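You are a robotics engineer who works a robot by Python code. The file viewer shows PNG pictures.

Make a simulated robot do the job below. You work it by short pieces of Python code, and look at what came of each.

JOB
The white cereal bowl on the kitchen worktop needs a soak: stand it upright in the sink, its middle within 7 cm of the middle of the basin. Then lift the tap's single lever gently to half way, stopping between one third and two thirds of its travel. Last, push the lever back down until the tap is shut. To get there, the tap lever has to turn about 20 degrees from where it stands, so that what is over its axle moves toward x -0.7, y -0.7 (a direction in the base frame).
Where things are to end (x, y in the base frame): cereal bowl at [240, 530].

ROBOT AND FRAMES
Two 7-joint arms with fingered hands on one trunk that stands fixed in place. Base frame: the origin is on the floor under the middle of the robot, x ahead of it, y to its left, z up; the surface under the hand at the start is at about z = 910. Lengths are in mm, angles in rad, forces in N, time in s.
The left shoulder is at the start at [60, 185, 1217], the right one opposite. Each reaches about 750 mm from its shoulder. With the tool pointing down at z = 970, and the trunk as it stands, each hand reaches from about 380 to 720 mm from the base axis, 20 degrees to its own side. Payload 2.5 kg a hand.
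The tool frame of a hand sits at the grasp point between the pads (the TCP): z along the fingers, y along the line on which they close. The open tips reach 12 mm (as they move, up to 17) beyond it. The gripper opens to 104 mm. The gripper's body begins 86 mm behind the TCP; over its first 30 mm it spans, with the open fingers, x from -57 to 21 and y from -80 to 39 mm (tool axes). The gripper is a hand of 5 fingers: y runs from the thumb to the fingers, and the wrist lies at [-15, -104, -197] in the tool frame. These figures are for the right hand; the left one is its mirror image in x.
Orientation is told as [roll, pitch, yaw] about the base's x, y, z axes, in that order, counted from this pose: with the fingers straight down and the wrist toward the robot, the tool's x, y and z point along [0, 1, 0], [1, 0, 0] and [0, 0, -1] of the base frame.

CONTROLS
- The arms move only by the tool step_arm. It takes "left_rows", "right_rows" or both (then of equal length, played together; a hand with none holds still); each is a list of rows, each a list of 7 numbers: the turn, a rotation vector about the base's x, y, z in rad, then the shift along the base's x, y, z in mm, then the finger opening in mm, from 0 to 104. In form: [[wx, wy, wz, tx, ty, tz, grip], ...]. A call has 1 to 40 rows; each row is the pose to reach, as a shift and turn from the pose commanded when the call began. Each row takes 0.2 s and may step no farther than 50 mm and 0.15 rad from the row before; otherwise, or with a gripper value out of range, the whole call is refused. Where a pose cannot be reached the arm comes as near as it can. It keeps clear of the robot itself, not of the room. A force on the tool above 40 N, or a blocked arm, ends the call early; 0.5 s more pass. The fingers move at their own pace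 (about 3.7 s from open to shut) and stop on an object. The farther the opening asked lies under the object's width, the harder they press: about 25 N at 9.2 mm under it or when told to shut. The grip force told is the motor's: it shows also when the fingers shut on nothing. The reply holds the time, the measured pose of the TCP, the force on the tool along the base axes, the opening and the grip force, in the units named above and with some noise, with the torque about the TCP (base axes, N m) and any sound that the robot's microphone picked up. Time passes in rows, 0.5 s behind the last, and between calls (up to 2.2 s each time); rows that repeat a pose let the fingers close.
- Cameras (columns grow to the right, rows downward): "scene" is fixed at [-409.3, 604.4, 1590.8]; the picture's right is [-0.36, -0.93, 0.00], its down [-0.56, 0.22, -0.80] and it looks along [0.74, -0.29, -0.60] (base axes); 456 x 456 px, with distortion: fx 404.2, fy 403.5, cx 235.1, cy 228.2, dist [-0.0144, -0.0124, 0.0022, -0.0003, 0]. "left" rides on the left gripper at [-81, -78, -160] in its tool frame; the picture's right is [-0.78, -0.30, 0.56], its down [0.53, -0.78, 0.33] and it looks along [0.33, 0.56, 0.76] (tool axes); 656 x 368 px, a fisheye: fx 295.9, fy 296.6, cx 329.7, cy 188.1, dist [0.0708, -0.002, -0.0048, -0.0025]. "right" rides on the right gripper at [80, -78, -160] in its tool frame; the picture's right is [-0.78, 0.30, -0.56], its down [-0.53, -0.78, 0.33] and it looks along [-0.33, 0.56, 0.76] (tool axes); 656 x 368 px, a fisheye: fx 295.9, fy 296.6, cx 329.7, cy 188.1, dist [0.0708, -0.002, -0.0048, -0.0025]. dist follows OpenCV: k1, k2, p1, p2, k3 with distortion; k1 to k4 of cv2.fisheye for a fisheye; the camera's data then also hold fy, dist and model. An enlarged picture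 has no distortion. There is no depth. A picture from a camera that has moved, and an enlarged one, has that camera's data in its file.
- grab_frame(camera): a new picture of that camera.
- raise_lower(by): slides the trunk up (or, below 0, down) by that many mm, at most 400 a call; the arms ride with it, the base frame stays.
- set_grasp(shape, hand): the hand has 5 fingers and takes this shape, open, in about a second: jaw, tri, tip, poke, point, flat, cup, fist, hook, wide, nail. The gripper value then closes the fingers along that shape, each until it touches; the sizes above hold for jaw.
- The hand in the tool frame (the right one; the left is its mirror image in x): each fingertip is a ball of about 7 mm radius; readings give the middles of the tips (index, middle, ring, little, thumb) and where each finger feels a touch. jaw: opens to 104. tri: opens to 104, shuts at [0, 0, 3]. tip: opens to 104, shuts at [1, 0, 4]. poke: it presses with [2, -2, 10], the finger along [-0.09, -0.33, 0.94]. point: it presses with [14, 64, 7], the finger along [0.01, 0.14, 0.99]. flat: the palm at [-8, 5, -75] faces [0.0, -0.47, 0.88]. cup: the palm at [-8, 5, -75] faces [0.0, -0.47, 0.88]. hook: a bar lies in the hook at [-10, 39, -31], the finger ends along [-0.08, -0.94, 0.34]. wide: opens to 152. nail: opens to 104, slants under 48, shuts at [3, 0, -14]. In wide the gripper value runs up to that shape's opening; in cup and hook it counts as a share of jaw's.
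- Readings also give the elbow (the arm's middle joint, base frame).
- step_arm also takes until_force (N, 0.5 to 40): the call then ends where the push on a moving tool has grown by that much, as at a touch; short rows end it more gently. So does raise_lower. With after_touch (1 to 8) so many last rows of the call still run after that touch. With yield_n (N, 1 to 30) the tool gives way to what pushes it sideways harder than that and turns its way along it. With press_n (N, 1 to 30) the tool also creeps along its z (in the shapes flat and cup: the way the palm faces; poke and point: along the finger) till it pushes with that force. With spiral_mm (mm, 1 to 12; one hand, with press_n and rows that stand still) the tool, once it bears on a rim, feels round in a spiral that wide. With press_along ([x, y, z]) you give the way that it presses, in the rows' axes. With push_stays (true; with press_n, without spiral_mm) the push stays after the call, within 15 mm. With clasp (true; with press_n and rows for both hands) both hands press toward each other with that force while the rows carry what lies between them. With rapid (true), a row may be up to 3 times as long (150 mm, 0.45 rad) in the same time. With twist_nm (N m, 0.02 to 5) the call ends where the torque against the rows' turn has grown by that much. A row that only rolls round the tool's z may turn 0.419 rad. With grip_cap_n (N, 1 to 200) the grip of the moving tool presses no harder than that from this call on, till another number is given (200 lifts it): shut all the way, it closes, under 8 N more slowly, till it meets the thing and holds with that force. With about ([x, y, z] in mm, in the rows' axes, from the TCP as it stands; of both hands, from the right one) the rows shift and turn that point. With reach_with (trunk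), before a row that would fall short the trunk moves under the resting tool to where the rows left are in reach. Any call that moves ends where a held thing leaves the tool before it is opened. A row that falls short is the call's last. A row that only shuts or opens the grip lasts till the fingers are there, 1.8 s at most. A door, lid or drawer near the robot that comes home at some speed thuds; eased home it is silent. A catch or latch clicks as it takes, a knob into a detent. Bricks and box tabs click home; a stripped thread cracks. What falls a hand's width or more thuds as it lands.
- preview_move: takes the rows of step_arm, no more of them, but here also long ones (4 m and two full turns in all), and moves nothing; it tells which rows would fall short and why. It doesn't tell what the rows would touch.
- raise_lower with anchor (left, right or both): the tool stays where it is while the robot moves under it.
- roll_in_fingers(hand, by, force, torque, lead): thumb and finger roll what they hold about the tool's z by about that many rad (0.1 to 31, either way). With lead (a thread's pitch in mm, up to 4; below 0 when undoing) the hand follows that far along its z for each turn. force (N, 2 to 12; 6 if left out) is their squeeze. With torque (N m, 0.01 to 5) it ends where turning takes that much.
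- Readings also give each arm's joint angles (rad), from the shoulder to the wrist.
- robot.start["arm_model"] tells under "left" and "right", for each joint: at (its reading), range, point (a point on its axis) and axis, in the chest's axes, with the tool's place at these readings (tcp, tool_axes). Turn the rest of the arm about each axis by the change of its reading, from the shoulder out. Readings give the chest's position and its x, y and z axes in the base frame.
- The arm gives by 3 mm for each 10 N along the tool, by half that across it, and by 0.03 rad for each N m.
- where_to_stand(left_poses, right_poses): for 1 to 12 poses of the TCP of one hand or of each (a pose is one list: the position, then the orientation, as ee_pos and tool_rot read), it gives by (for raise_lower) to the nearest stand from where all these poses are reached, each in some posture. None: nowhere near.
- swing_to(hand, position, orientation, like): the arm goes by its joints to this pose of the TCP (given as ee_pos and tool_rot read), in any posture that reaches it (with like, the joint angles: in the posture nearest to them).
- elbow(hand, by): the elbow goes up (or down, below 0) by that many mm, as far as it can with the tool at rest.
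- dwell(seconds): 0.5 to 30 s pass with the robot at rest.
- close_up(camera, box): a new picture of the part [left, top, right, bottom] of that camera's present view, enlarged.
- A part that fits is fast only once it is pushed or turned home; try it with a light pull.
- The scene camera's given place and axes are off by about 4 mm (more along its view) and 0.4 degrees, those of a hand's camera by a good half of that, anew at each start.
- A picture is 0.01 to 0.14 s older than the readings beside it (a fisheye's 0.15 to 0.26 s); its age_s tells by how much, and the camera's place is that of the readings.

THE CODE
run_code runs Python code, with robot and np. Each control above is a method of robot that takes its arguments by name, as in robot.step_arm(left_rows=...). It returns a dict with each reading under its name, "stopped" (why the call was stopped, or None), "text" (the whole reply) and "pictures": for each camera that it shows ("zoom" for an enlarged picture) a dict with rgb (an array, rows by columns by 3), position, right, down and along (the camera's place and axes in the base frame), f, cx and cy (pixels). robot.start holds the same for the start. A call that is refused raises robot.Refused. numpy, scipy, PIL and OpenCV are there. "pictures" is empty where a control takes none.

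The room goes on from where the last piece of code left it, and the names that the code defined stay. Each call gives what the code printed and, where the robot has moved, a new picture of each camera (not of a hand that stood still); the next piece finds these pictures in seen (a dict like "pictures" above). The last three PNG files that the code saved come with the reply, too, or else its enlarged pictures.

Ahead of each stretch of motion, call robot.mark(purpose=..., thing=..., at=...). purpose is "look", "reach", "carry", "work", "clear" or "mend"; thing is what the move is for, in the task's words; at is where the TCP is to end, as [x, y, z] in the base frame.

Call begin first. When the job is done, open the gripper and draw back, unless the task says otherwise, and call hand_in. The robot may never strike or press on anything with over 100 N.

Request:
begin()

```text
The code runs in /workdir/runs/start0.
time_s: 0.0
left_ee_pos: [295.5, 326.5, 1176.7]
left_tool_rot: [-0.001, 0.001, 0.0]
left_contact_force: [-0.8, -0.2, -0.2]
left_ft_torque: [-0.01, 0.0, -0.05]
left_grip_width: 103.5
left_gripper_force: 0.1
left_shape: jaw
left_fingertips: [[-6.0, 58.3, 2.8], [10.9, 59.5, 4.4], [27.9, 59.8, 0.3], [42.6, 56.8, -18.1], [0.0, -59.0, 1.9]]
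left_joint angles: [1.152, 1.995, -0.513, 2.281, 1.874, -1.358, 0.469]
left_elbow: [-28.4, 436.9, 1274.6]
right_ee_pos: [374.6, 75.5, 1196.6]
right_tool_rot: [-0.005, -0.001, 0.001]
right_contact_force: [0.3, -0.5, 0.0]
right_ft_torque: [0.02, -0.03, 0.06]
right_grip_width: 103.6
right_gripper_force: 0.1
right_shape: jaw
right_fingertips: [[5.6, 58.3, 3.6], [-11.5, 58.5, 4.3], [-27.9, 59.0, 0.3], [-42.8, 56.8, -18.8], [0.1, -59.1, 2.3]]
right_joint angles: [2.183, 0.112, -1.478, 1.758, -1.588, 1.663, -1.499]
right_elbow: [278.4, -197.7, 1372.0]
trunk travel left (down, up): [-772.0, 78.0]
chest position: [2.7, 1.8, 1216.7]
chest axes: [[1.0, 0.0, -0.0023], [0.0, 1.0, -0.0021], [0.0023, 0.0021, 1.0]]
at 0 s; pictures: scene, right, left
```

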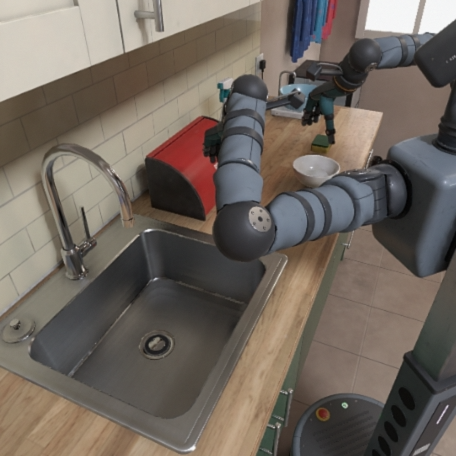

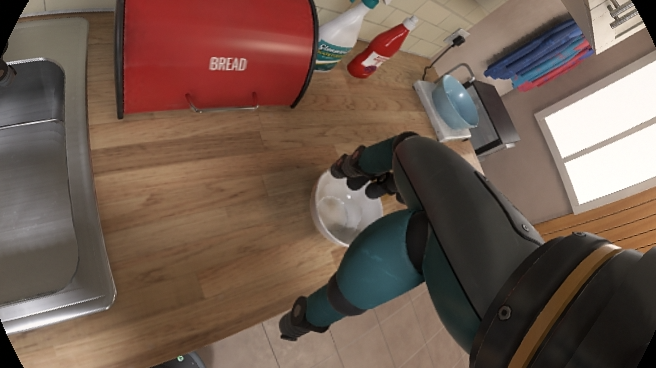

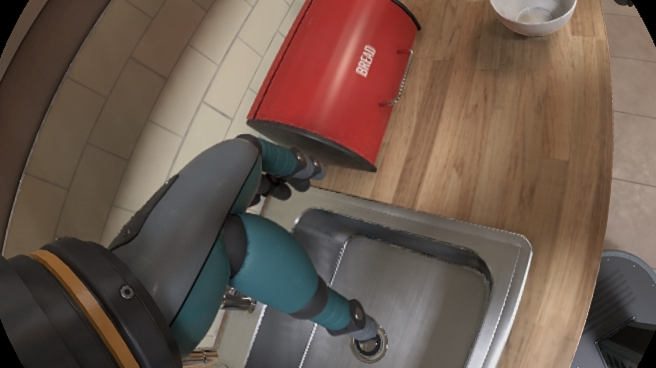

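```python
import numpy as np, cv2, json
from PIL import Image
S=robot.start
for k,v in S.items():
    if k not in('pictures','text'): print(k,v)
for c,p in S['pictures'].items():
    print(c,{k:v for k,v in p.items() if k!='rgb'})
    Image.fromarray(p['rgb']).save(f'start_{c}.jpg')
z1=robot.close_up(camera='scene',box=[20,130,180,290])
print(z1.keys(), {k:v for k,v in z1['pictures']['zoom'].items() if k!='rgb'}, z1['pictures']['zoom']['rgb'].shape)
z2=robot.close_up(camera='scene',box=[275,130,355,210])
z3=robot.close_up(camera='scene',box=[40,200,120,280])
```

```text
stopped None
time_s 0.0
left_ee_pos [295.5, 326.5, 1176.7]
left_tool_rot [-0.001, 0.001, 0.0]
left_contact_force [-0.8, -0.2, -0.2]
left_ft_torque [-0.01, 0.0, -0.05]
left_grip_width 103.5
left_gripper_force 0.1
left_shape jaw
left_fingertips [[-6.0, 58.3, 2.8], [10.9, 59.5, 4.4], [27.9, 59.8, 0.3], [42.6, 56.8, -18.1], [0.0, -59.0, 1.9]]
left_joint angles [1.152, 1.995, -0.513, 2.281, 1.874, -1.358, 0.469]
left_elbow [-28.4, 436.9, 1274.6]
right_ee_pos [374.6, 75.5, 1196.6]
right_tool_rot [-0.005, -0.001, 0.001]
right_contact_force [0.3, -0.5, 0.0]
right_ft_torque [0.02, -0.03, 0.06]
right_grip_width 103.6
right_gripper_force 0.1
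right_shape jaw
right_fingertips [[5.6, 58.3, 3.6], [-11.5, 58.5, 4.3], [-27.9, 59.0, 0.3], [-42.8, 56.8, -18.8], [0.1, -59.1, 2.3]]
right_joint angles [2.183, 0.112, -1.478, 1.758, -1.588, 1.663, -1.499]
right_elbow [278.4, -197.7, 1372.0]
trunk travel left (down, up) [-772.0, 78.0]
chest position [2.7, 1.8, 1216.7]
chest axes [[1.0, 0.0, -0.0023], [0.0, 1.0, -0.0021], [0.0023, 0.0021, 1.0]]
arm_model {'left': {'at': [1.15244, 1.99439, -0.51243, 2.28167, 1.87379, -1.35787, 0.46984], 'range': [[-1.15192, 2.96706], [-0.40143, 2.56563], [-2.56563, 2.56563], [0.03491, 2.51327], [-2.86234, 2.86234], [-2.00713, 2.00713], [-3.00197, 3.00197]], 'point': [[57.2, 122.3, 0.3], [57.2, 182.5, 0.5], [26.8, 256.3, 14.1], [-29.0, 432.5, 58.2], [42.3, 412.8, 98.0], [184.8, 336.0, 160.0], [218.1, 336.1, 116.2]], 'axis': [[0.0, -1.0, -0.0021], [0.4043, -0.0019, 0.9146], [0.376, -0.9113, -0.1681], [0.5285, 0.3599, -0.7689], [-0.8221, 0.4429, -0.3578], [-0.3598, -0.8912, -0.2763], [-0.605, -0.0026, 0.7962]], 'slides': [False, False, False, False, False, False, False], 'tcp': [290.1, 321.6, -36.8], 'tool_axes': [[-0.0007, 1.0, 0.0027], [1.0, 0.0007, 0.004], [0.004, 0.0027, -1.0]]}, 'right': {'at': [2.18358, 0.1124, -1.4776, 1.7572, -1.58755, 1.66382, -1.49854], 'range': [[-1.15192, 2.96706], [-0.40143, 2.56563], [-2.56563, 2.56563], [0.03491, 2.51327], [-2.86234, 2.86234], [-2.00713, 2.00713], [-3.00197, 3.00197]], 'point': [[57.2, -127.3, -0.2], [57.2, -187.5, -0.3], [123.0, -196.7, 46.1], [277.1, -198.4, 157.3], [283.9, -115.9, 171.9], [264.3, 56.3, 177.7], [297.5, 56.4, 133.9]], 'axis': [[0.0, -1.0, -0.0021], [0.5771, 0.0017, -0.8167], [0.8115, -0.1133, 0.5732], [-0.5831, -0.0942, 0.8069], [-0.1135, 0.993, 0.0339], [-0.7945, -0.0703, -0.6031], [0.6045, 0.0027, -0.7966]], 'slides': [False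, False, False, False, False, False, False], 'tcp': [369.4, 71.9, -19.1], 'tool_axes': [[-0.0001, 1.0, 0.0033], [1.0, 0.0001, 0.0033], [0.0033, 0.0033, -1.0]]}}
scene {'position': array([-409.3,  604.4, 1590.8]), 'right': array([-0.3643, -0.9313,  0.    ]), 'down': array([-0.5601,  0.2191, -0.7989]), 'along': array([ 0.744 , -0.2911, -0.6015]), 'f': 404.2, 'cx': 235.1, 'cy': 228.2, 'fy': 403.5, 'dist': array([-0.0144, -0.0124,  0.0022, -0.0003,  0.    ]), 'model': 'radial', 'age_s': 0.068}
right {'position': array([ 296.7,  157.6, 1355.6]), 'right': array([ 0.2966, -0.7751,  0.5579]), 'down': array([-0.7767, -0.5358, -0.3313]), 'along': array([ 0.5557, -0.335 , -0.7609]), 'f': 295.9, 'cx': 329.7, 'cy': 188.1, 'fy': 296.6, 'dist': array([ 0.0708, -0.002 , -0.0048, -0.0025]), 'model': 'fisheye', 'age_s': 0.209}
left {'position': array([ 217.6,  245.3, 1338.6]), 'right': array([-0.299 , -0.7752, -0.5565]), 'down': array([-0.7773,  0.5361, -0.3292]), 'along': array([ 0.5536,  0.3342, -0.7628]), 'f': 295.9, 'cx': 329.7, 'cy': 188.1, 'fy': 296.6, 'dist': array([ 0.0708, -0.002 , -0.0048, -0.0025]), 'model': 'fisheye', 'age_s': 0.168}
dict_keys(['stopped', 'text', '2.82 times; it has an f, cx and cy of its own', 'pictures']) {'position': array([-409.3,  604.4, 1590.8]), 'right': array([-0.3643, -0.9313,  0.    ]), 'down': array([-0.5601,  0.2191, -0.7989]), 'along': array([ 0.744 , -0.2911, -0.6015]), 'f': 1141.4, 'cx': 611.5, 'cy': 280.7, 'age_s': 0.068} (456, 456, 3)
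at 0 s; pictures: 002_zoom.png, 003_zoom.png, 004_zoom.png
```

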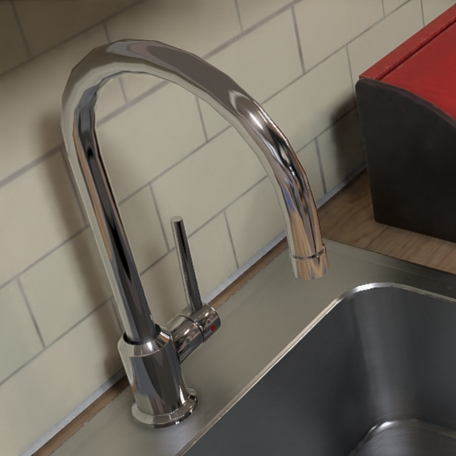

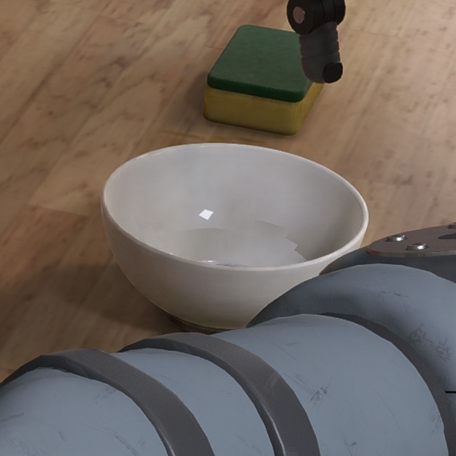

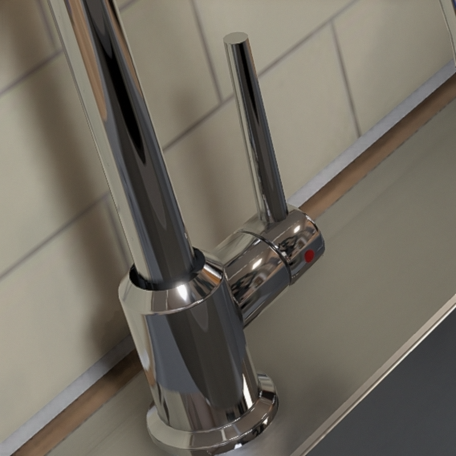

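```python
from scipy.spatial.transform import Rotation as Rot
from scipy.optimize import least_squares
np.set_printoptions(precision=2,suppress=True,linewidth=150)
def ray(p,u,v):
    fy=p.get('fy',p['f'])
    K=np.array([[p['f'],0,p['cx']],[0,fy,p['cy']],[0,0,1.]])
    pt=np.array([[[u,v]]],float)
    m=p.get('model')
    if m=='fisheye': x,y=cv2.fisheye.undistortPoints(pt,K,np.array(p['dist'],float))[0,0]
    elif m=='radial': x,y=cv2.undistortPoints(pt,K,np.array(p['dist'],float))[0,0]
    else: x,y=(u-p['cx'])/p['f'],(v-p['cy'])/fy
    d=x*np.array(p['right'])+y*np.array(p['down'])+np.array(p['along'])
    return np.array(p['position'],float),d/np.linalg.norm(d)
def proj(p,P):
    P=np.atleast_2d(np.array(P,float))-p['position']
    C=np.stack([P@p['right'],P@p['down'],P@p['along']],1)
    fy=p.get('fy',p['f'])
    K=np.array([[p['f'],0,p['cx']],[0,fy,p['cy']],[0,0,1.]])
    m=p.get('model')
    if m=='fisheye': return cv2.fisheye.projectPoints(C[None],np.zeros(3),np.zeros(3),K,np.array(p['dist'],float))[0][0]
    return cv2.projectPoints(C,np.zeros(3),np.zeros(3),K,np.array(p['dist'],float) if m else None)[0][:,0]
def onz(p,u,v,z):
    o,d=ray(p,u,v); return o+d*(z-o[2])/d[2]
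def tri(*obs):
    A=np.zeros((3,3));b=np.zeros(3);rs=[ray(*o) for o in obs]
    for o,d in rs:
        M=np.eye(3)-np.outer(d,d);A+=M;b+=M@o
    X=np.linalg.solve(A,b)
    return X,[float(np.linalg.norm(np.cross(X-o,d))) for o,d in rs]
P0=S['pictures']
Z1,Z2,Z3=[z['pictures']['zoom'] for z in (z1,z2,z3)]
def zoom(c,box):
    return robot.close_up(camera=c,box=box)['pictures']['zoom']
Z4=zoom('right',[295,155,405,260])
Z5=zoom('left',[475,0,595,70])
Z6=zoom('left',[170,260,330,368])
```

```text
at 0 s; pictures: 005_zoom.png, 006_zoom.png, 007_zoom.png
```

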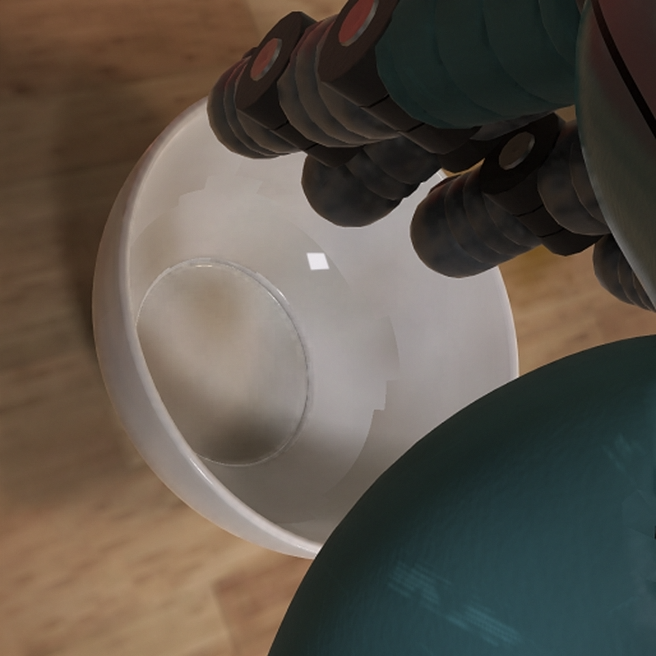

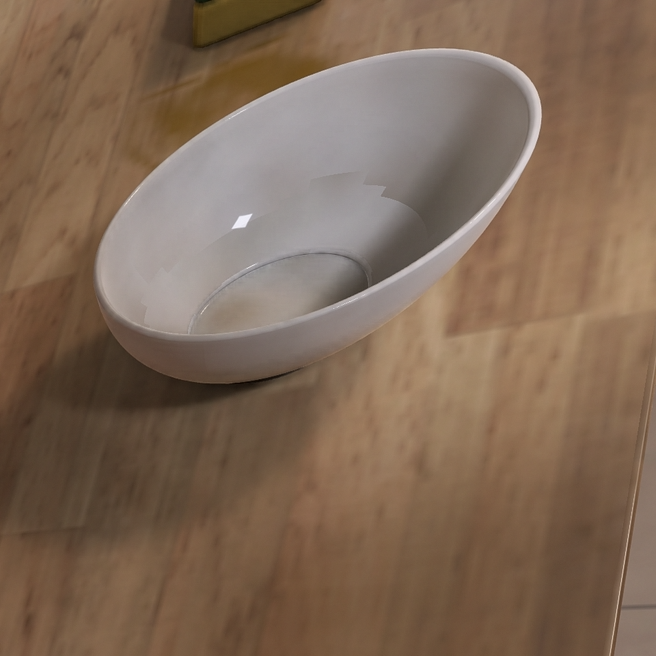

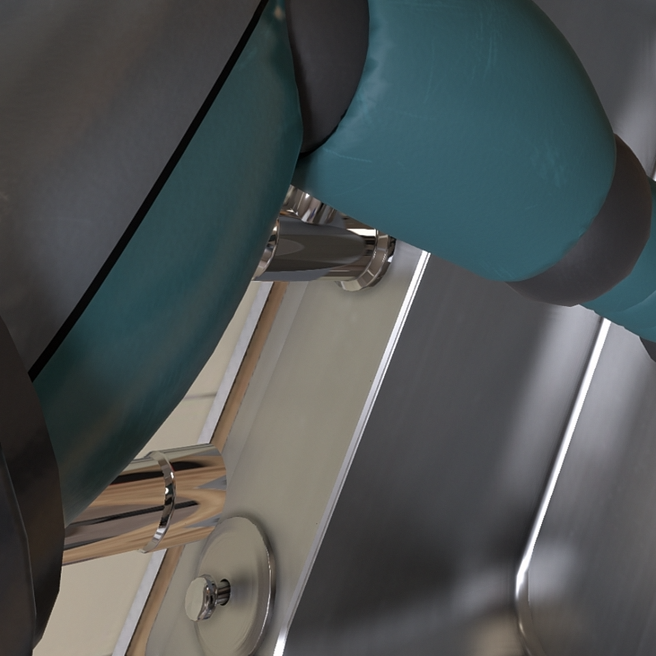

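```python
rim={0:(Z2,[(103,195),(112,174),(150,151),(210,143),(270,149),(320,165),(356,189),(369,214),(360,240),(310,264),(255,270),(200,265),(150,249),(115,222)]),
1:(Z4,[(205,100),(160,140),(128,205),(117,280),(127,350),(160,425),(215,490),(270,533),(315,551),(520,370),(505,280),(447,175)]),
2:(Z5,[(95,275),(110,225),(160,165),(250,105),(350,62),(440,48),(505,62),(538,95),(540,135),(510,190),(450,243),(380,287),(280,328),(190,341),(120,323)])}
def res(x):
    r=[]
    for p,pts in rim.values():
        for u,v in pts:
            q=onz(p,u,v,x[2]); r.append(np.hypot(*(q[:2]-x[:2]))-x[3])
    return r
o=least_squares(res,[500,0,970,70]);print(o.x,np.std(o.fun),o.fun)
# sink
print('drain',tri((P0['scene'],156,345),(P0['left'],369,343)))
print('sink corner',tri((P0['scene'],287,257),(P0['left'],530,238),(P0['right'],114,305)))
print('bread corner',tri((P0['scene'],204,220),(P0['left'],376,171),(P0['right'],119,118)))
for n,uv in dict(c1=(287,257),c2=(190,452),e1=(383,113),e2=(255,456),b1=(143,228),b2=(268,262),b3=(185,422),b4=(25,352),tap=(77,273),w1=(140,197),w2=(0,318)).items(): print(n,onz(P0['scene'],*uv,912))
print('spout',tri((Z1,311,270),(Z6,215,485)))
print('tapbase',tri((Z3,212,415),(Z6,372,262)))
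for n,uv in dict(a=(236,38),b=(274,220)).items():
    print(n,ray(Z3,*uv))
```

```text
[574.36 -64.19 970.81  75.94] 2.1016444722159973 [ 1.27  1.19  1.54 -0.59 -2.66 -3.97 -4.27 -3.99 -2.68 -1.67 -0.11  1.72  2.32  0.76 -0.43 -0.34  0.29  1.7   2.31  1.76 -0.   -0.17 -0.86  0.19
  0.84  0.45 -3.06 -1.96 -0.07  0.45  3.56  4.01  3.09  2.81  2.66  1.92 -0.4  -1.42 -1.47 -1.97 -2.73]
drain (array([260.41, 556.14, 734.57]), [2.2877668023249536, 2.287766802325106])
sink corner (array([273.13, 190.46, 906.78]), [3.3732248463398804, 3.391880872134658, 4.025869007935726])
bread corner (array([504.55, 341.28, 906.51]), [2.120247778728544, 1.9338658709968226, 1.1660136766836187])
c1 [268.24 197.15 912.  ]
c2 [-101.94  562.11  912.  ]
e1 [ 998.19 -667.47  912.  ]
e2 [-145.74  467.01  912.  ]
b1 [525.19 515.28 912.  ]
b2 [268.55 250.42 912.  ]
b3 [-51.2  556.08 912.  ]
b4 [201.2 815.  912. ]
tap [401.87 700.95 912.  ]
w1 [689.31 492.75 912.  ]
w2 [315.22 867.96 912.  ]
spout (array([ 273.93,  565.53, 1110.38]), [0.19854092042714933, 0.19854092042720717])
tapbase (array([396.8 , 698.59, 911.67]), [4.035475627598507, 4.03547562759858])
a (array([-409.3,  604.4, 1590.8]), array([ 0.85,  0.05, -0.52]))
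b (array([-409.3,  604.4, 1590.8]), array([ 0.81,  0.05, -0.58]))
at 0 s; pictures: none, as the robot has not moved
```

```python
Z7=zoom('scene',[116,305,196,385])
Z8=zoom('left',[335,310,405,368])
Z9=zoom('right',[0,20,110,130])
n=np.array([.7071,.7071,0]);t=np.array([-.7071,.7071,0]);ez=np.array([0,0,1.])
def nt(p): p=np.array(p,float);return np.stack([p@n,p@t,p@ez],-1)
def W(a,b,c): return a*n+b*t+c*ez
def onn(p,u,v,N):
    o,d=ray(p,u,v); return o+d*(N-o@n)/(d@n)
def ont(p,u,v,N):
    o,d=ray(p,u,v); return o+d*(N-o@t)/(d@t)
for N in (480,510,540):
    print(N,nt(onn(P0['scene'],0,101,N)),nt(onn(P0['scene'],125,53,N)),nt(onn(P0['scene'],255,4,N)))
print('cab corner',tri((P0['scene'],261,1),(P0['right'],596,53)))
print('tap',nt(onz(Z3,212,415,914)))
for uv in [(236,38),(274,218),(310,257)]: print(nt(onn(Z3,*uv,778)))
for uv in [(130,42),(62,110),(250,95),(311,275)]: print(nt(ont(Z1,*uv,207)))
```

```text
480 [ 480.    470.9  1464.15] [ 480.    280.6  1463.51] [ 480.   -168.44 1462.88]
510 [ 510.    449.33 1453.05] [ 510.    242.35 1452.35] [ 510.   -246.08 1451.66]
540 [ 540.    427.76 1441.94] [ 540.    204.09 1441.19] [ 540.   -323.72 1440.44]
cab corner (array([ 425.08,  149.88, 1416.81]), [83.46155439189468, 83.46155439189465])
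tap [777.89 212.79 914.  ]
[ 778.    145.76 1067.46]
[778.   151.88 977.66]
[778.   138.37 945.73]
[ 707.23  207.   1264.16]
[ 792.19  207.   1195.29]
[ 614.75  207.   1244.73]
[ 593.87  207.   1106.62]
at 0 s; pictures: 008_zoom.png, 009_zoom.png, 010_zoom.png
```

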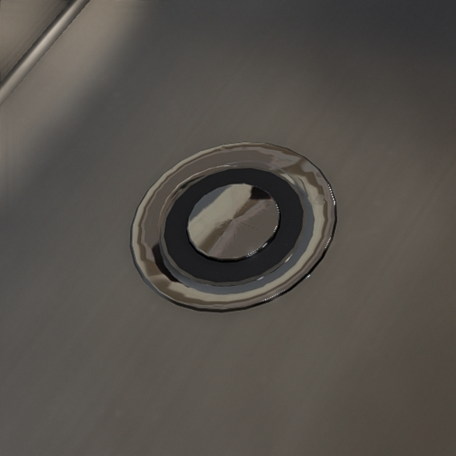

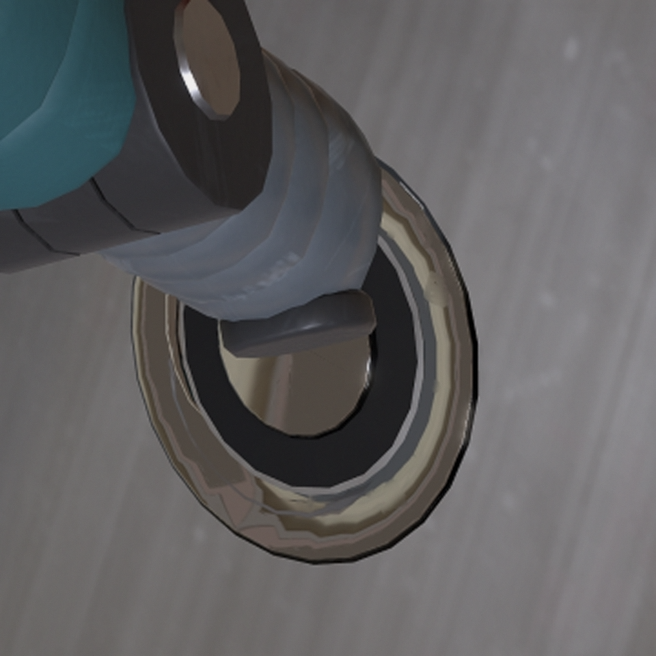

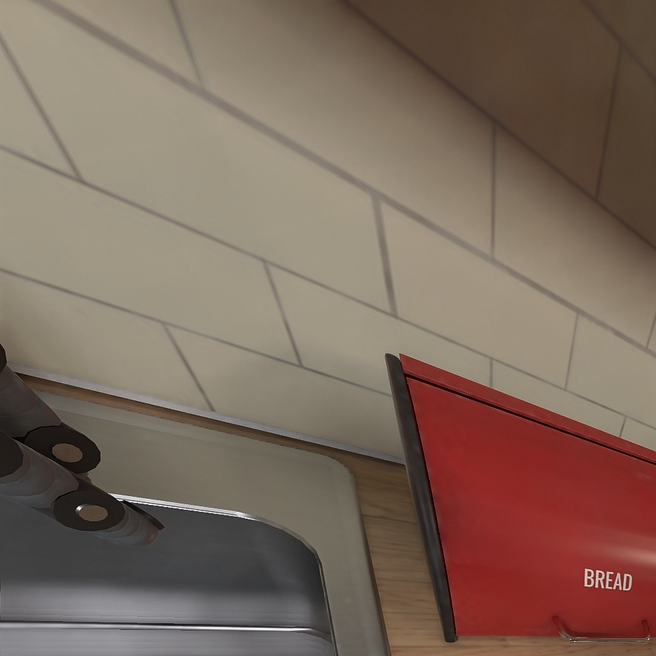

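```python
AM=S['arm_model']
R0=np.array([[0,1,0],[1,0,0],[0,0,-1.]]).T
def Rrpy(r): return Rot.from_euler('xyz',r).as_matrix()@R0
def rpy(R): return Rot.from_matrix(R@R0.T).as_euler('xyz')
def fk(h,q,chest=None,cax=None):
    m=AM[h]
    chest=np.array(S['chest position'] if chest is None else chest);C=np.array(S['chest axes'] if cax is None else cax).T
    R=np.eye(3);T=np.zeros(3);pts=[]
    for i in range(7):
        a=np.array(m['axis'][i]);p=np.array(m['point'][i])
        pts.append(R@p+T)
        Ri=Rot.from_rotvec(a/np.linalg.norm(a)*(q[i]-m['at'][i])).as_matrix()
        T=T+R@(p-Ri@p);R=R@Ri
    tcp=R@np.array(m['tcp'])+T;Rt=R@np.array(m['tool_axes']).T
    return C@tcp+chest,C@Rt,np.array(pts)@C.T+chest
print(fk('left',S['left_joint angles']));print(fk('right',S['right_joint angles']))
def ik(h,p,R,q0,w=0.5,chest=None):
    rg=np.array(AM[h]['range'])
    def f(q):
        a,b,_=fk(h,q,chest)
        return np.r_[a-p,300*Rot.from_matrix(b@R.T).as_rotvec(),w*(q-q0)]
    o=least_squares(f,np.clip(q0,rg[:,0]+.02,rg[:,1]-.02),bounds=(rg[:,0]+.01,rg[:,1]-.01))
    return o.x,np.linalg.norm(o.fun[:6])
# per-camera fits
for k,(p,pts) in rim.items():
    for z in (965,970,975):
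        q=np.array([onz(p,u,v,z)[:2] for u,v in pts])
        o=least_squares(lambda x:np.hypot(*(q-x[:2]).T)-x[2],[570,-60,75]);print(k,z,o.x,o.fun.std())
# inner bottom ring
ib={1:(Z4,[(140,310),(165,272),(205,259),(255,275),(295,325),(309,385),(295,440),(260,462),(215,463)]),2:(Z5,[(190,330),(210,297),(255,266),(310,250),(355,258),(372,283)])}
def res2(x):
    return [np.hypot(*(onz(p,u,v,x[2])[:2]-x[:2]))-x[3] for p,pts in ib.values() for u,v in pts]
o=least_squares(res2,[570,-60,920,35]);print(o.x,o.fun.std())
def overlay(p,curves,name):
    im=p['rgb'].copy()
    for c,col in curves:
        for u,v in proj(p,c): 
            if abs(u)<2000 and abs(v)<2000: cv2.circle(im,(int(round(u)),int(round(v))),1,col,-1)
    Image.fromarray(im).save(name)
def circ(c,r,z): 
    a=np.linspace(0,2*np.pi,120);return np.stack([c[0]+r*np.cos(a),c[1]+r*np.sin(a),z+0*a],1)
c=(574,-64)
cur=[(circ(c,76,971),(255,0,0)),(circ(c,72,955),(0,255,0)),(circ(c,64,940),(0,0,255)),(circ(c,50,925),(255,255,0)),(circ(c,36,910),(0,255,255))]
overlay(Z2,cur,'a.png');overlay(Z4,cur,'b.png');overlay(Z5,cur,'c.png')
```

```text
(array([ 292.62,  323.61, 1178.43]), array([[-0.,  1.,  0.],
       [ 1.,  0.,  0.],
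       [ 0.,  0., -1.]]), array([[  59.9 ,  124.1 , 1216.61],
       [  59.9 ,  184.3 , 1216.69],
       [  29.5 ,  258.11, 1230.23],
       [ -26.27,  434.36, 1274.15],
       [  45.17,  414.84, 1313.78],
       [ 187.95,  338.36, 1375.54],
       [ 221.1 ,  338.39, 1331.63]]))
(array([ 371.92,   73.83, 1196.19]), array([[-0.,  1.,  0.],
       [ 1.,  0.,  0.],
       [ 0.,  0., -1.]]), array([[  59.9 , -125.5 , 1216.64],
       [  59.9 , -185.7 , 1216.66],
       [ 125.84, -194.77, 1262.89],
       [ 280.26, -196.16, 1373.65],
       [ 287.04, -113.61, 1387.97],
       [ 267.33,   58.59, 1393.29],
       [ 300.42,   58.63, 1349.41]]))
0 965 [584.18 -67.46  75.79] 0.680318747410019
0 970 [576.24 -62.09  75.18] 0.6748831549889669
0 975 [568.3  -56.73  74.57] 0.669447562568054
1 965 [578.46 -67.25  77.49] 0.9351627914678797
1 970 [574.85 -64.37  76.49] 0.9231919416026937
1 975 [571.25 -61.49  75.5 ] 0.9112210917375495
2 965 [579.91 -72.42  77.26] 0.6118539847571719
2 970 [575.06 -68.17  76.23] 0.6036653607641583
2 975 [570.21 -63.92  75.19] 0.5954767367711591
[566.38 -58.49 923.72  34.35] 1.132654093163044
at 0 s; pictures: a.png, b.png, c.png
```

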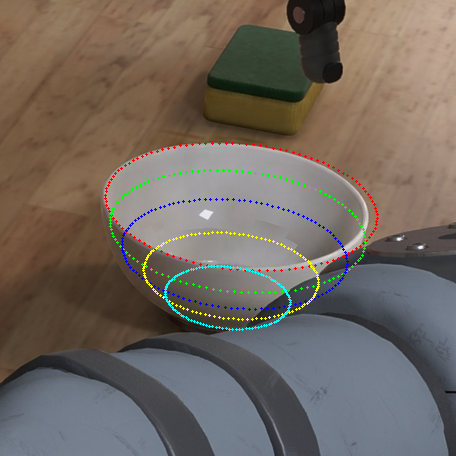

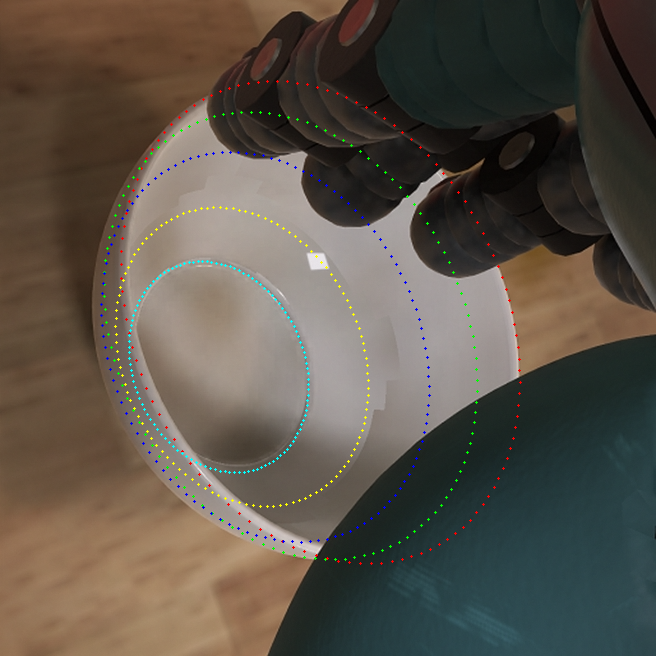

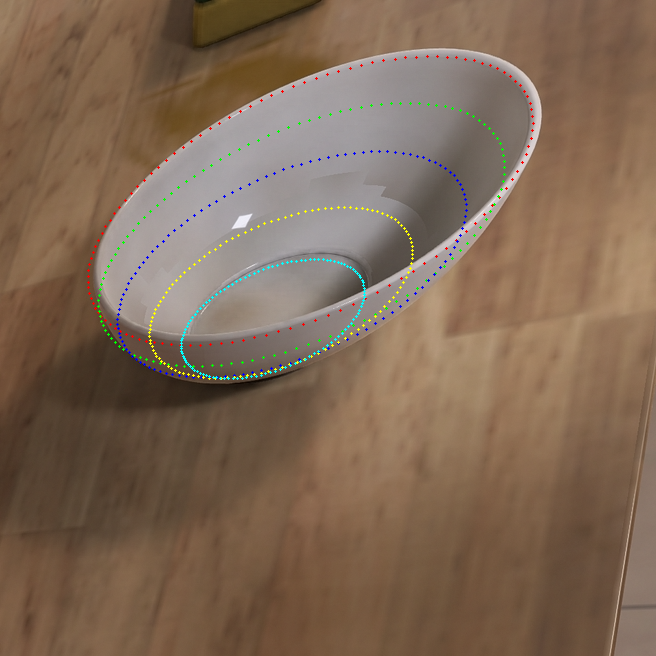

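```python
Za=zoom('scene',[275,35,395,155])
Image.fromarray(Za['rgb']).resize((912,912),Image.LANCZOS).save('a.png')
Zb=zoom('scene',[195,55,315,175])
Image.fromarray(Zb['rgb']).resize((912,912),Image.LANCZOS).save('b.png')
def ortho(p,z,nr=(200,860),tr=(-150,560),s=1):
    N,T=np.meshgrid(np.arange(nr[1],nr[0],-1/s),np.arange(tr[1],tr[0],-1/s),indexing='ij')
    Pw=N[...,None]*n+T[...,None]*t+z*ez
    uv=proj(p,Pw.reshape(-1,3)).reshape(*N.shape,2).astype(np.float32)
    im=cv2.remap(p['rgb'],uv[...,0],uv[...,1],cv2.INTER_CUBIC)
    for a in range(int(np.ceil(nr[0]/100))*100,nr[1],100):
        y=int((nr[1]-a)*s);cv2.line(im,(0,y),(im.shape[1],y),(0,255,0),1);cv2.putText(im,str(a),(2,y-2),0,.4,(255,255,0))
    for a in range(int(np.ceil(tr[0]/100))*100,tr[1],100):
        x=int((tr[1]-a)*s);cv2.line(im,(x,0),(x,im.shape[0]),(0,255,0),1);cv2.putText(im,str(a),(x+2,12),0,.4,(255,255,0))
    return im
Image.fromarray(np.hstack([ortho(P0['scene'],912),ortho(P0['left'],912)])).save('c.png')
```

```text
at 0 s; pictures: a.png, b.png, c.png
```

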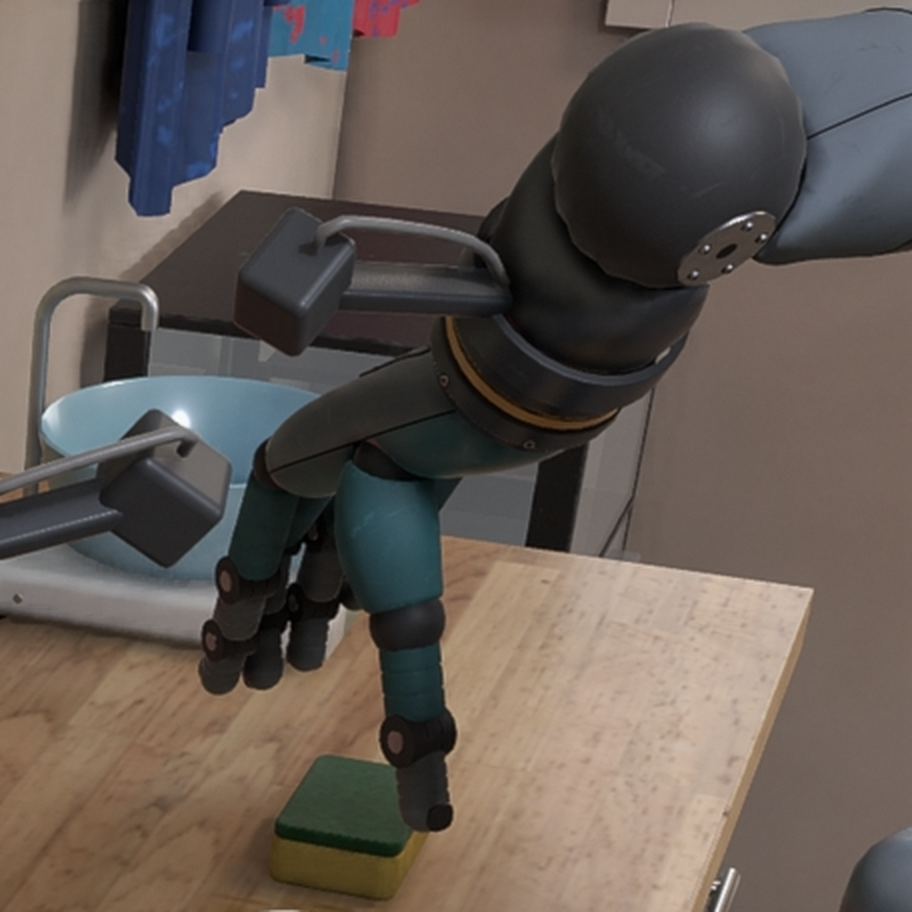

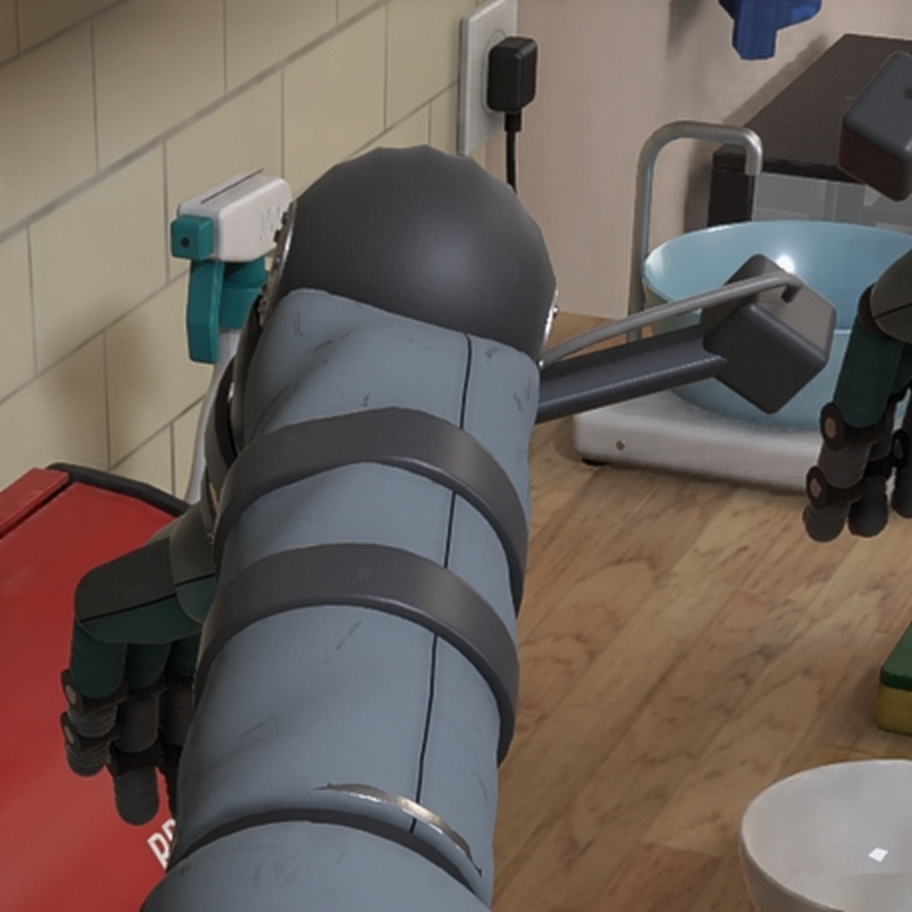

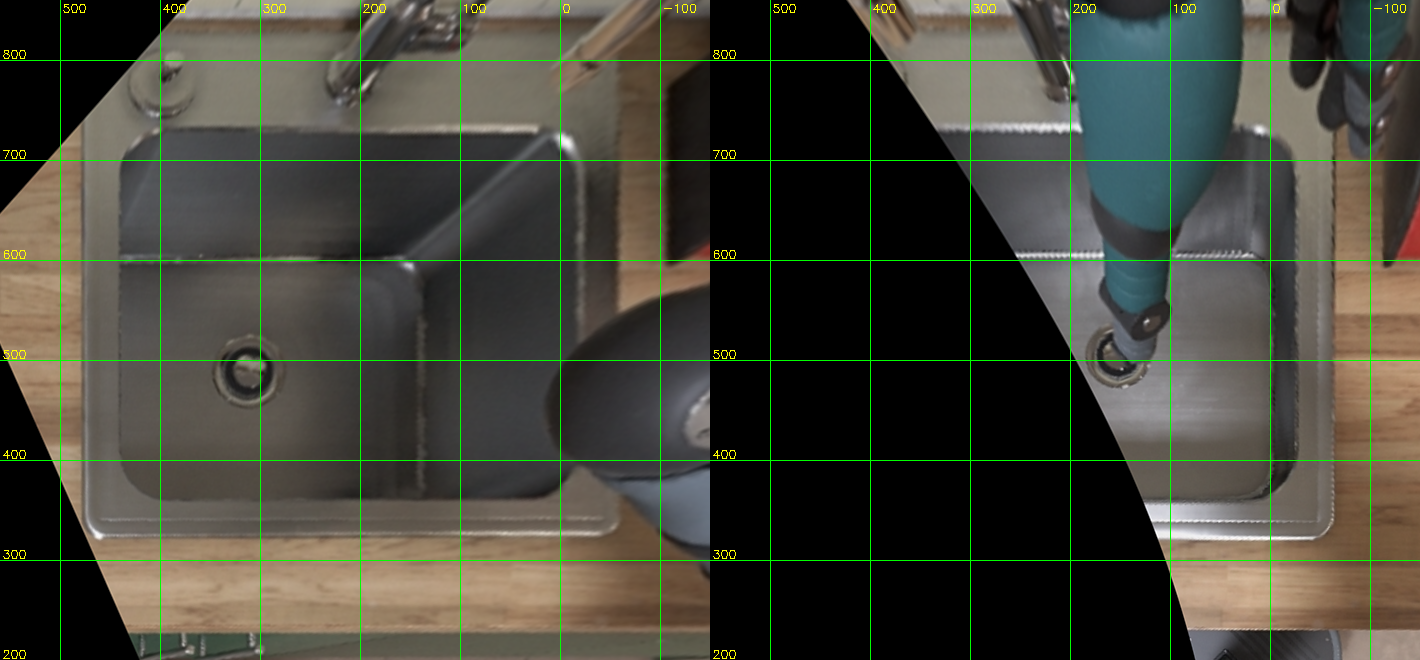

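```python
from scipy.spatial.transform import Slerp
D=np.pi/180
def Ryt(yaw,tilt,roll=0): return Rrpy([roll*D,-tilt*D,yaw*D])
def dirv(yaw): return np.array([np.cos(yaw*D),np.sin(yaw*D),0])
def sdist(P):
    # distance of points to the worktop with basin
    q=nt(np.atleast_2d(P));a=np.abs(q[:,0]-544)-134;b=np.abs(q[:,1]-209)-183
    ins=50-(np.hypot(np.maximum(a,0),np.maximum(b,0))+np.minimum(np.maximum(a,b),0))
    h=q[:,2]-914
    return np.where(ins<=0,h,np.where(h>0,np.hypot(ins,h),np.minimum(ins,q[:,2]-732)))
def body(p,R,q):
    _,_,J=fk('left',q)
    w=p+R@np.array([15,-104,-197.]);e=J[3]
    return dict(wrist=([w],34),flange=([p+R@np.array([15,-52,-128.])],38),cam=([p+R@np.array([-85,-84,-168.])],24),
      fore=([w+(e-w)*s for s in np.linspace(0,1,12)],40),knuck=([p+R@np.array([x,35,-60.]) for x in(-10,15,45)],15))
cur=dict(left=(np.array(S['left_ee_pos']),Rrpy(S['left_tool_rot'])),right=(np.array(S['right_ee_pos']),Rrpy(S['right_tool_rot'])))
def rows_for(h,poses):
    p0,Rr=cur[h]
    return [[*map(float,Rot.from_matrix(R@Rr.T).as_rotvec()),*map(float,p-p0),float(g)] for p,R,g in poses]
qL=np.array(S['left_joint angles'])
B=np.array([573,-63,0.])
for yaw in(-30,-15,0,15):
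    p=B-69*dirv(yaw)+952*ez;R=Ryt(yaw,15);q,e=ik('left',p,R,qL);print(yaw,p,q,round(e,2),fk('left',q)[2][[3,5]].ravel())
for tilt in (10,15,20):
  for yaw in(0,70,80,90,100):
    p=np.array([243,540,775.])-69*dirv(yaw);R=Ryt(yaw,tilt);q,e=ik('left',p,R,np.array([.2,1.0,-.5,1.8,1.5,-.3,.5]))
    print(tilt,yaw,q,round(e,2),fk('left',q)[2][3],{k:round(float(sdist(np.array(v)).min()-r)) for k,(v,r) in body(p,R,q).items()})
pg=B-69*dirv(-20)+952*ez;Rg=Ryt(-20,15)
ps=np.array([243,540,775.])-69*dirv(85);Rs=Ryt(85,15)
r=robot.preview_move(left_rows=rows_for('left',[(cur['left'][0],cur['left'][1],50),(pg+80*ez,Rg,50),(pg,Rg,50),(pg+60*ez,Rg,0),(np.array([380,250,1010.]),Ryt(35,15),0),(ps+220*ez,Rs,0),(ps,Rs,0)]),right_rows=[[0,0,-.4,-20,-350,0,104]]*7)
print(r)
```

```text
-30 [513.24 -28.5  952.  ] [ 0.94  0.44 -1.14  1.76  0.47 -1.04  0.71] 0.0 [ 268.04  281.8  1073.71  389.14   60.48 1115.43]
-15 [506.35 -45.14 952.  ] [ 0.98  0.31 -1.26  1.76  0.25 -1.3   1.08] 0.0 [ 282.34  248.   1076.22  363.46    8.69 1115.44]
0 [504. -63. 952.] [ 1.08  0.14 -1.39  1.64  0.19 -1.54  1.39] 0.0 [ 299.85  201.28 1092.59  352.05  -48.   1115.45]
15 [506.35 -80.86 952.  ] [ 1.18 -0.07 -1.5   1.41  0.26 -1.7   1.64] 0.0 [ 308.05  145.53 1115.8   355.7  -105.7  1115.46]
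10 0 [-0.52  1.52 -1.11  1.19  1.29  0.93  0.42] 0.0 [  52.21  453.01 1185.02] {'wrist': 36, 'flange': 66, 'cam': -11, 'fore': 30, 'knuck': 93}
10 70 [-0.61  0.23  0.5   1.95 -0.27 -1.    1.11] 0.0 [-74.74 255.   992.74] {'wrist': 3, 'flange': 20, 'cam': 43, 'fore': -3, 'knuck': 93}
10 80 [-0.6   0.53  0.23  1.92 -0.26 -1.3   1.58] 0.0 [ -54.54  324.89 1015.65] {'wrist': 7, 'flange': 30, 'cam': 38, 'fore': 1, 'knuck': 93}
10 90 [-0.45  0.92 -0.15  1.85 -0.   -1.54  2.07] 0.0 [   4.93  397.21 1058.82] {'wrist': 19, 'flange': 44, 'cam': 23, 'fore': 13, 'knuck': 93}
10 100 [-0.18  1.04 -0.44  1.75  0.21 -1.65  2.29] 0.0 [  52.02  412.28 1070.95] {'wrist': 39, 'flange': 62, 'cam': 15, 'fore': 33, 'knuck': 93}
15 0 [-0.6   1.46 -1.02  1.13  1.29  1.02  0.41] 0.0 [  41.31  450.44 1170.97] {'wrist': 20, 'flange': 59, 'cam': -22, 'fore': 14, 'knuck': 95}
15 70 [-0.54  0.06  0.57  1.93 -0.42 -0.88  1.02] 0.0 [-64.79 209.96 977.78] {'wrist': -10, 'flange': 11, 'cam': 30, 'fore': -16, 'knuck': 95}
15 80 [-0.6   0.54  0.15  1.9  -0.39 -1.32  1.69] 0.0 [ -53.68  326.57 1016.35] {'wrist': -9, 'flange': 22, 'cam': 29, 'fore': -15, 'knuck': 95}
15 90 [-0.38  0.94 -0.29  1.83 -0.07 -1.61  2.16] 0.0 [  16.48  399.09 1057.76] {'wrist': 3, 'flange': 37, 'cam': 13, 'fore': -3, 'knuck': 95}
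15 100 [-0.14  0.98 -0.49  1.72  0.1  -1.73  2.29] 0.0 [  55.53  402.59 1056.67] {'wrist': 26, 'flange': 56, 'cam': 3, 'fore': 18, 'knuck': 95}
20 0 [-0.68  1.37 -0.91  1.05  1.24  1.1   0.41] 0.0 [  26.47  445.73 1155.02] {'wrist': 6, 'flange': 52, 'cam': -34, 'fore': 0, 'knuck': 96}
20 70 [-0.33 -0.26  0.84  1.91 -0.45 -0.61  0.65] 0.01 [-13.2  130.19 961.71] {'wrist': -23, 'flange': 3, 'cam': 19, 'fore': -29, 'knuck': 96}
20 80 [-0.59  0.66 -0.02  1.87 -0.45 -1.41  1.89] 0.0 [ -42.88  349.82 1028.75] {'wrist': -23, 'flange': 15, 'cam': 23, 'fore': -29, 'knuck': 96}
20 90 [-0.32  0.93 -0.4   1.8  -0.15 -1.67  2.21] 0.0 [  24.79  395.45 1050.97] {'wrist': -14, 'flange': 31, 'cam': 5, 'fore': -20, 'knuck': 96}
20 100 [-0.1   0.92 -0.54  1.69  0.   -1.79  2.29] 0.0 [  60.66  393.32 1044.68] {'wrist': 14, 'flange': 51, 'cam': -7, 'fore': 5, 'knuck': 96}
{'stopped': None, 'text': 'left hand would fall short: row 5, 6, 7 (row 5: joint 4, 6 at its end (1 is at the shoulder); short by 34.0 mm and 0.105 rad; another posture of the arm reaches the last pose; with reach_with the robot looks for a place from which the rows are in reach)\nleft fingertips at the last pose, as now bent (base frame): [[247.0, 526.0, 789.0], [230.0, 529.0, 788.0], [213.0, 530.0, 792.0], [197.0, 524.0, 810.0], [231.0, 414.0, 759.0]]\nright fingertips at the last pose, as now bent (base frame): [[409.0, -291.0, 1193.0], [404.0, -307.0, 1192.0], [397.0, -323.0, 1196.0], [389.0, -336.0, 1215.0], [299.0, -251.0, 1194.0]]', 'left hand would fall short': 'row 5, 6, 7 (row 5: joint 4, 6 at its end (1 is at the shoulder); short by 34.0 mm and 0.105 rad; another posture of the arm reaches the last pose; with reach_with the robot looks for a place from which the rows are in reach)', 'left fingertips at the last pose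, as now bent (base frame)': [[247.0, 526.0, 789.0], [230.0, 529.0, 788.0], [213.0, 530.0, 792.0], [197.0, 524.0, 810.0], [231.0, 414.0, 759.0]], 'right fingertips at the last pose, as now bent (base frame)': [[409.0, -291.0, 1193.0], [404.0, -307.0, 1192.0], [397.0, -323.0, 1196.0], [389.0, -336.0, 1215.0], [299.0, -251.0, 1194.0]], 'pictures': {}}
at 0 s; pictures: scene
```

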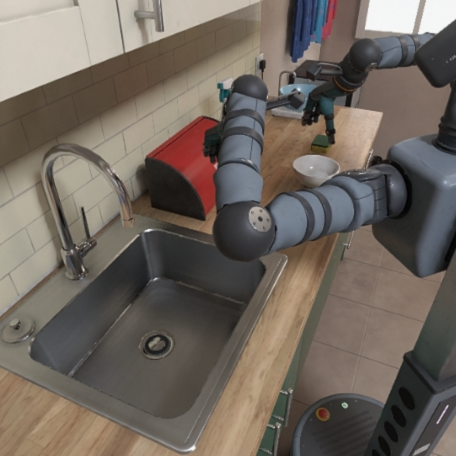

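```python
def RB(yaw,roll,tilt=20): return Ryt(yaw,-tilt)@Rot.from_rotvec([0,-roll*D,0]).as_matrix()
TT=209
tap=np.array([W(778,TT,z) for z in np.arange(914,1165,8)]+[W(686+92*np.cos(a),TT,1162+92*np.sin(a)) for a in np.linspace(0,np.pi,36)]+[W(594,TT,z) for z in np.arange(1162,1110,-6)])
def tdist(P): return np.linalg.norm(np.atleast_2d(P)[:,None]-tap[None],axis=2).min()-14
for roll in (15,25,35):
  for yaw in(20,40,60,80):
    p=B+69*dirv(yaw)+952*ez;R=RB(yaw,roll);q,e=ik('left',p,R,qL);J=fk('left',q)[2];print(roll,yaw,q,round(e,2),J[3],J[5],round(np.linalg.norm(J[5]-J[1])))
for roll in (25,):
  for yaw in(60,80,100,120,140,160):
    p=np.array([243,536,775.])+69*dirv(yaw);R=RB(yaw,roll);q,e=ik('left',p,R,np.array([.2,1.0,-.5,1.8,1.0,-1,1.5]))
    print(roll,yaw,q,round(e,2),fk('left',q)[2][3],{k:(round(float(sdist(np.array(v)).min()-r)),round(tdist(np.array(v))-r)) for k,(v,r) in body(p,R,q).items()})
```

```text
15 20 [ 1.42 -0.26 -1.05  0.15  0.94 -1.1   0.89] 22.85 [ 315.27   99.17 1188.55] [ 556.53   18.69 1162.03] 526
15 40 [ 1.44 -0.26 -1.26  0.15  1.02 -1.17  1.29] 3.07 [ 313.98   95.27 1188.94] [ 553.89   10.7  1162.91] 526
15 60 [ 1.37 -0.07 -1.3   0.63  0.88 -1.42  1.88] 0.01 [ 323.42  145.34 1168.82] [ 533.59   -0.21 1163.09] 511
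15 80 [-1.14  2.56  0.95  1.78  1.46 -1.02  2.69] 152.58 [ 277.51  320.06 1303.14] [ 418.29  130.6  1204.79] 363
25 20 [ 1.4  -0.21 -1.13  0.15  1.14 -0.99  0.89] 5.36 [ 317.87  110.1  1182.05] [ 561.54   39.76 1149.48] 526
25 40 [ 1.3   0.03 -1.22  0.76  0.87 -1.19  1.63] 0.01 [ 322.28  174.52 1150.99] [ 533.51   30.41 1149.73] 502
25 60 [ 1.24  0.08 -1.21  0.99  0.69 -1.42  2.1 ] 0.01 [ 318.47  186.8  1136.72] [ 503.97   11.28 1149.74] 481
25 80 [-1.14  2.56  0.93  1.83  1.3  -0.98  2.89] 143.83 [ 277.53  320.27 1302.77] [ 406.11  127.06 1195.43] 351
35 20 [ 1.28  0.02 -1.15  0.59  1.12 -0.94  1.15] 0.01 [ 321.2   172.06 1147.21] [ 551.83   62.75 1131.44] 514
35 40 [ 1.16  0.15 -1.11  1.02  0.71 -1.14  1.8 ] 0.0 [ 310.75  207.46 1117.7 ] [ 510.13   47.94 1131.46] 478
35 60 [ 1.11  0.15 -1.12  1.2   0.49 -1.4   2.25] 0.0 [ 304.82  207.69 1103.85] [ 476.     19.75 1131.47] 455
35 80 [-1.14  2.56  0.92  1.84  1.21 -0.96  2.99] 141.58 [ 277.53  320.36 1302.61] [ 404.88  127.63 1192.96] 350
25 60 [-0.24  0.99  0.32  0.74  1.55 -0.85  0.13] 0.01 [  45.16  414.   1074.23] {'wrist': (112, 129), 'flange': (101, 153), 'cam': (116, 96), 'fore': (92, 119), 'knuck': (49, 126)}
25 80 [-0.56  0.97  0.43  1.04  1.35 -0.67  0.78] 0.0 [  -2.28  411.84 1083.9 ] {'wrist': (116, 138), 'flange': (108, 184), 'cam': (121, 98), 'fore': (82, 132), 'knuck': (49, 157)}
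25 100 [-0.72  0.89  0.53  1.27  0.93 -0.71  1.47] 0.0 [ -34.23  399.92 1082.82] {'wrist': (107, 145), 'flange': (111, 191), 'cam': (132, 101), 'fore': (68, 139), 'knuck': (49, 194)}
25 120 [-0.69  0.72  0.62  1.46  0.57 -0.95  1.92] 0.0 [ -51.51  371.03 1055.47] {'wrist': (86, 151), 'flange': (102, 196), 'cam': (147, 106), 'fore': (50, 145), 'knuck': (49, 232)}
25 140 [-0.64  0.62  0.62  1.59  0.37 -1.2   2.3 ] 0.0 [ -53.24  351.33 1036.2 ] {'wrist': (75, 154), 'flange': (80, 200), 'cam': (164, 112), 'fore': (40, 148), 'knuck': (49, 267)}
25 160 [-0.57  0.59  0.56  1.66  0.28 -1.44  2.67] 0.0 [ -42.79  344.21 1023.92] {'wrist': (74, 154), 'flange': (67, 202), 'cam': (162, 117), 'fore': (37, 148), 'knuck': (49, 296)}
at 0 s; pictures: none, as the robot has not moved
```

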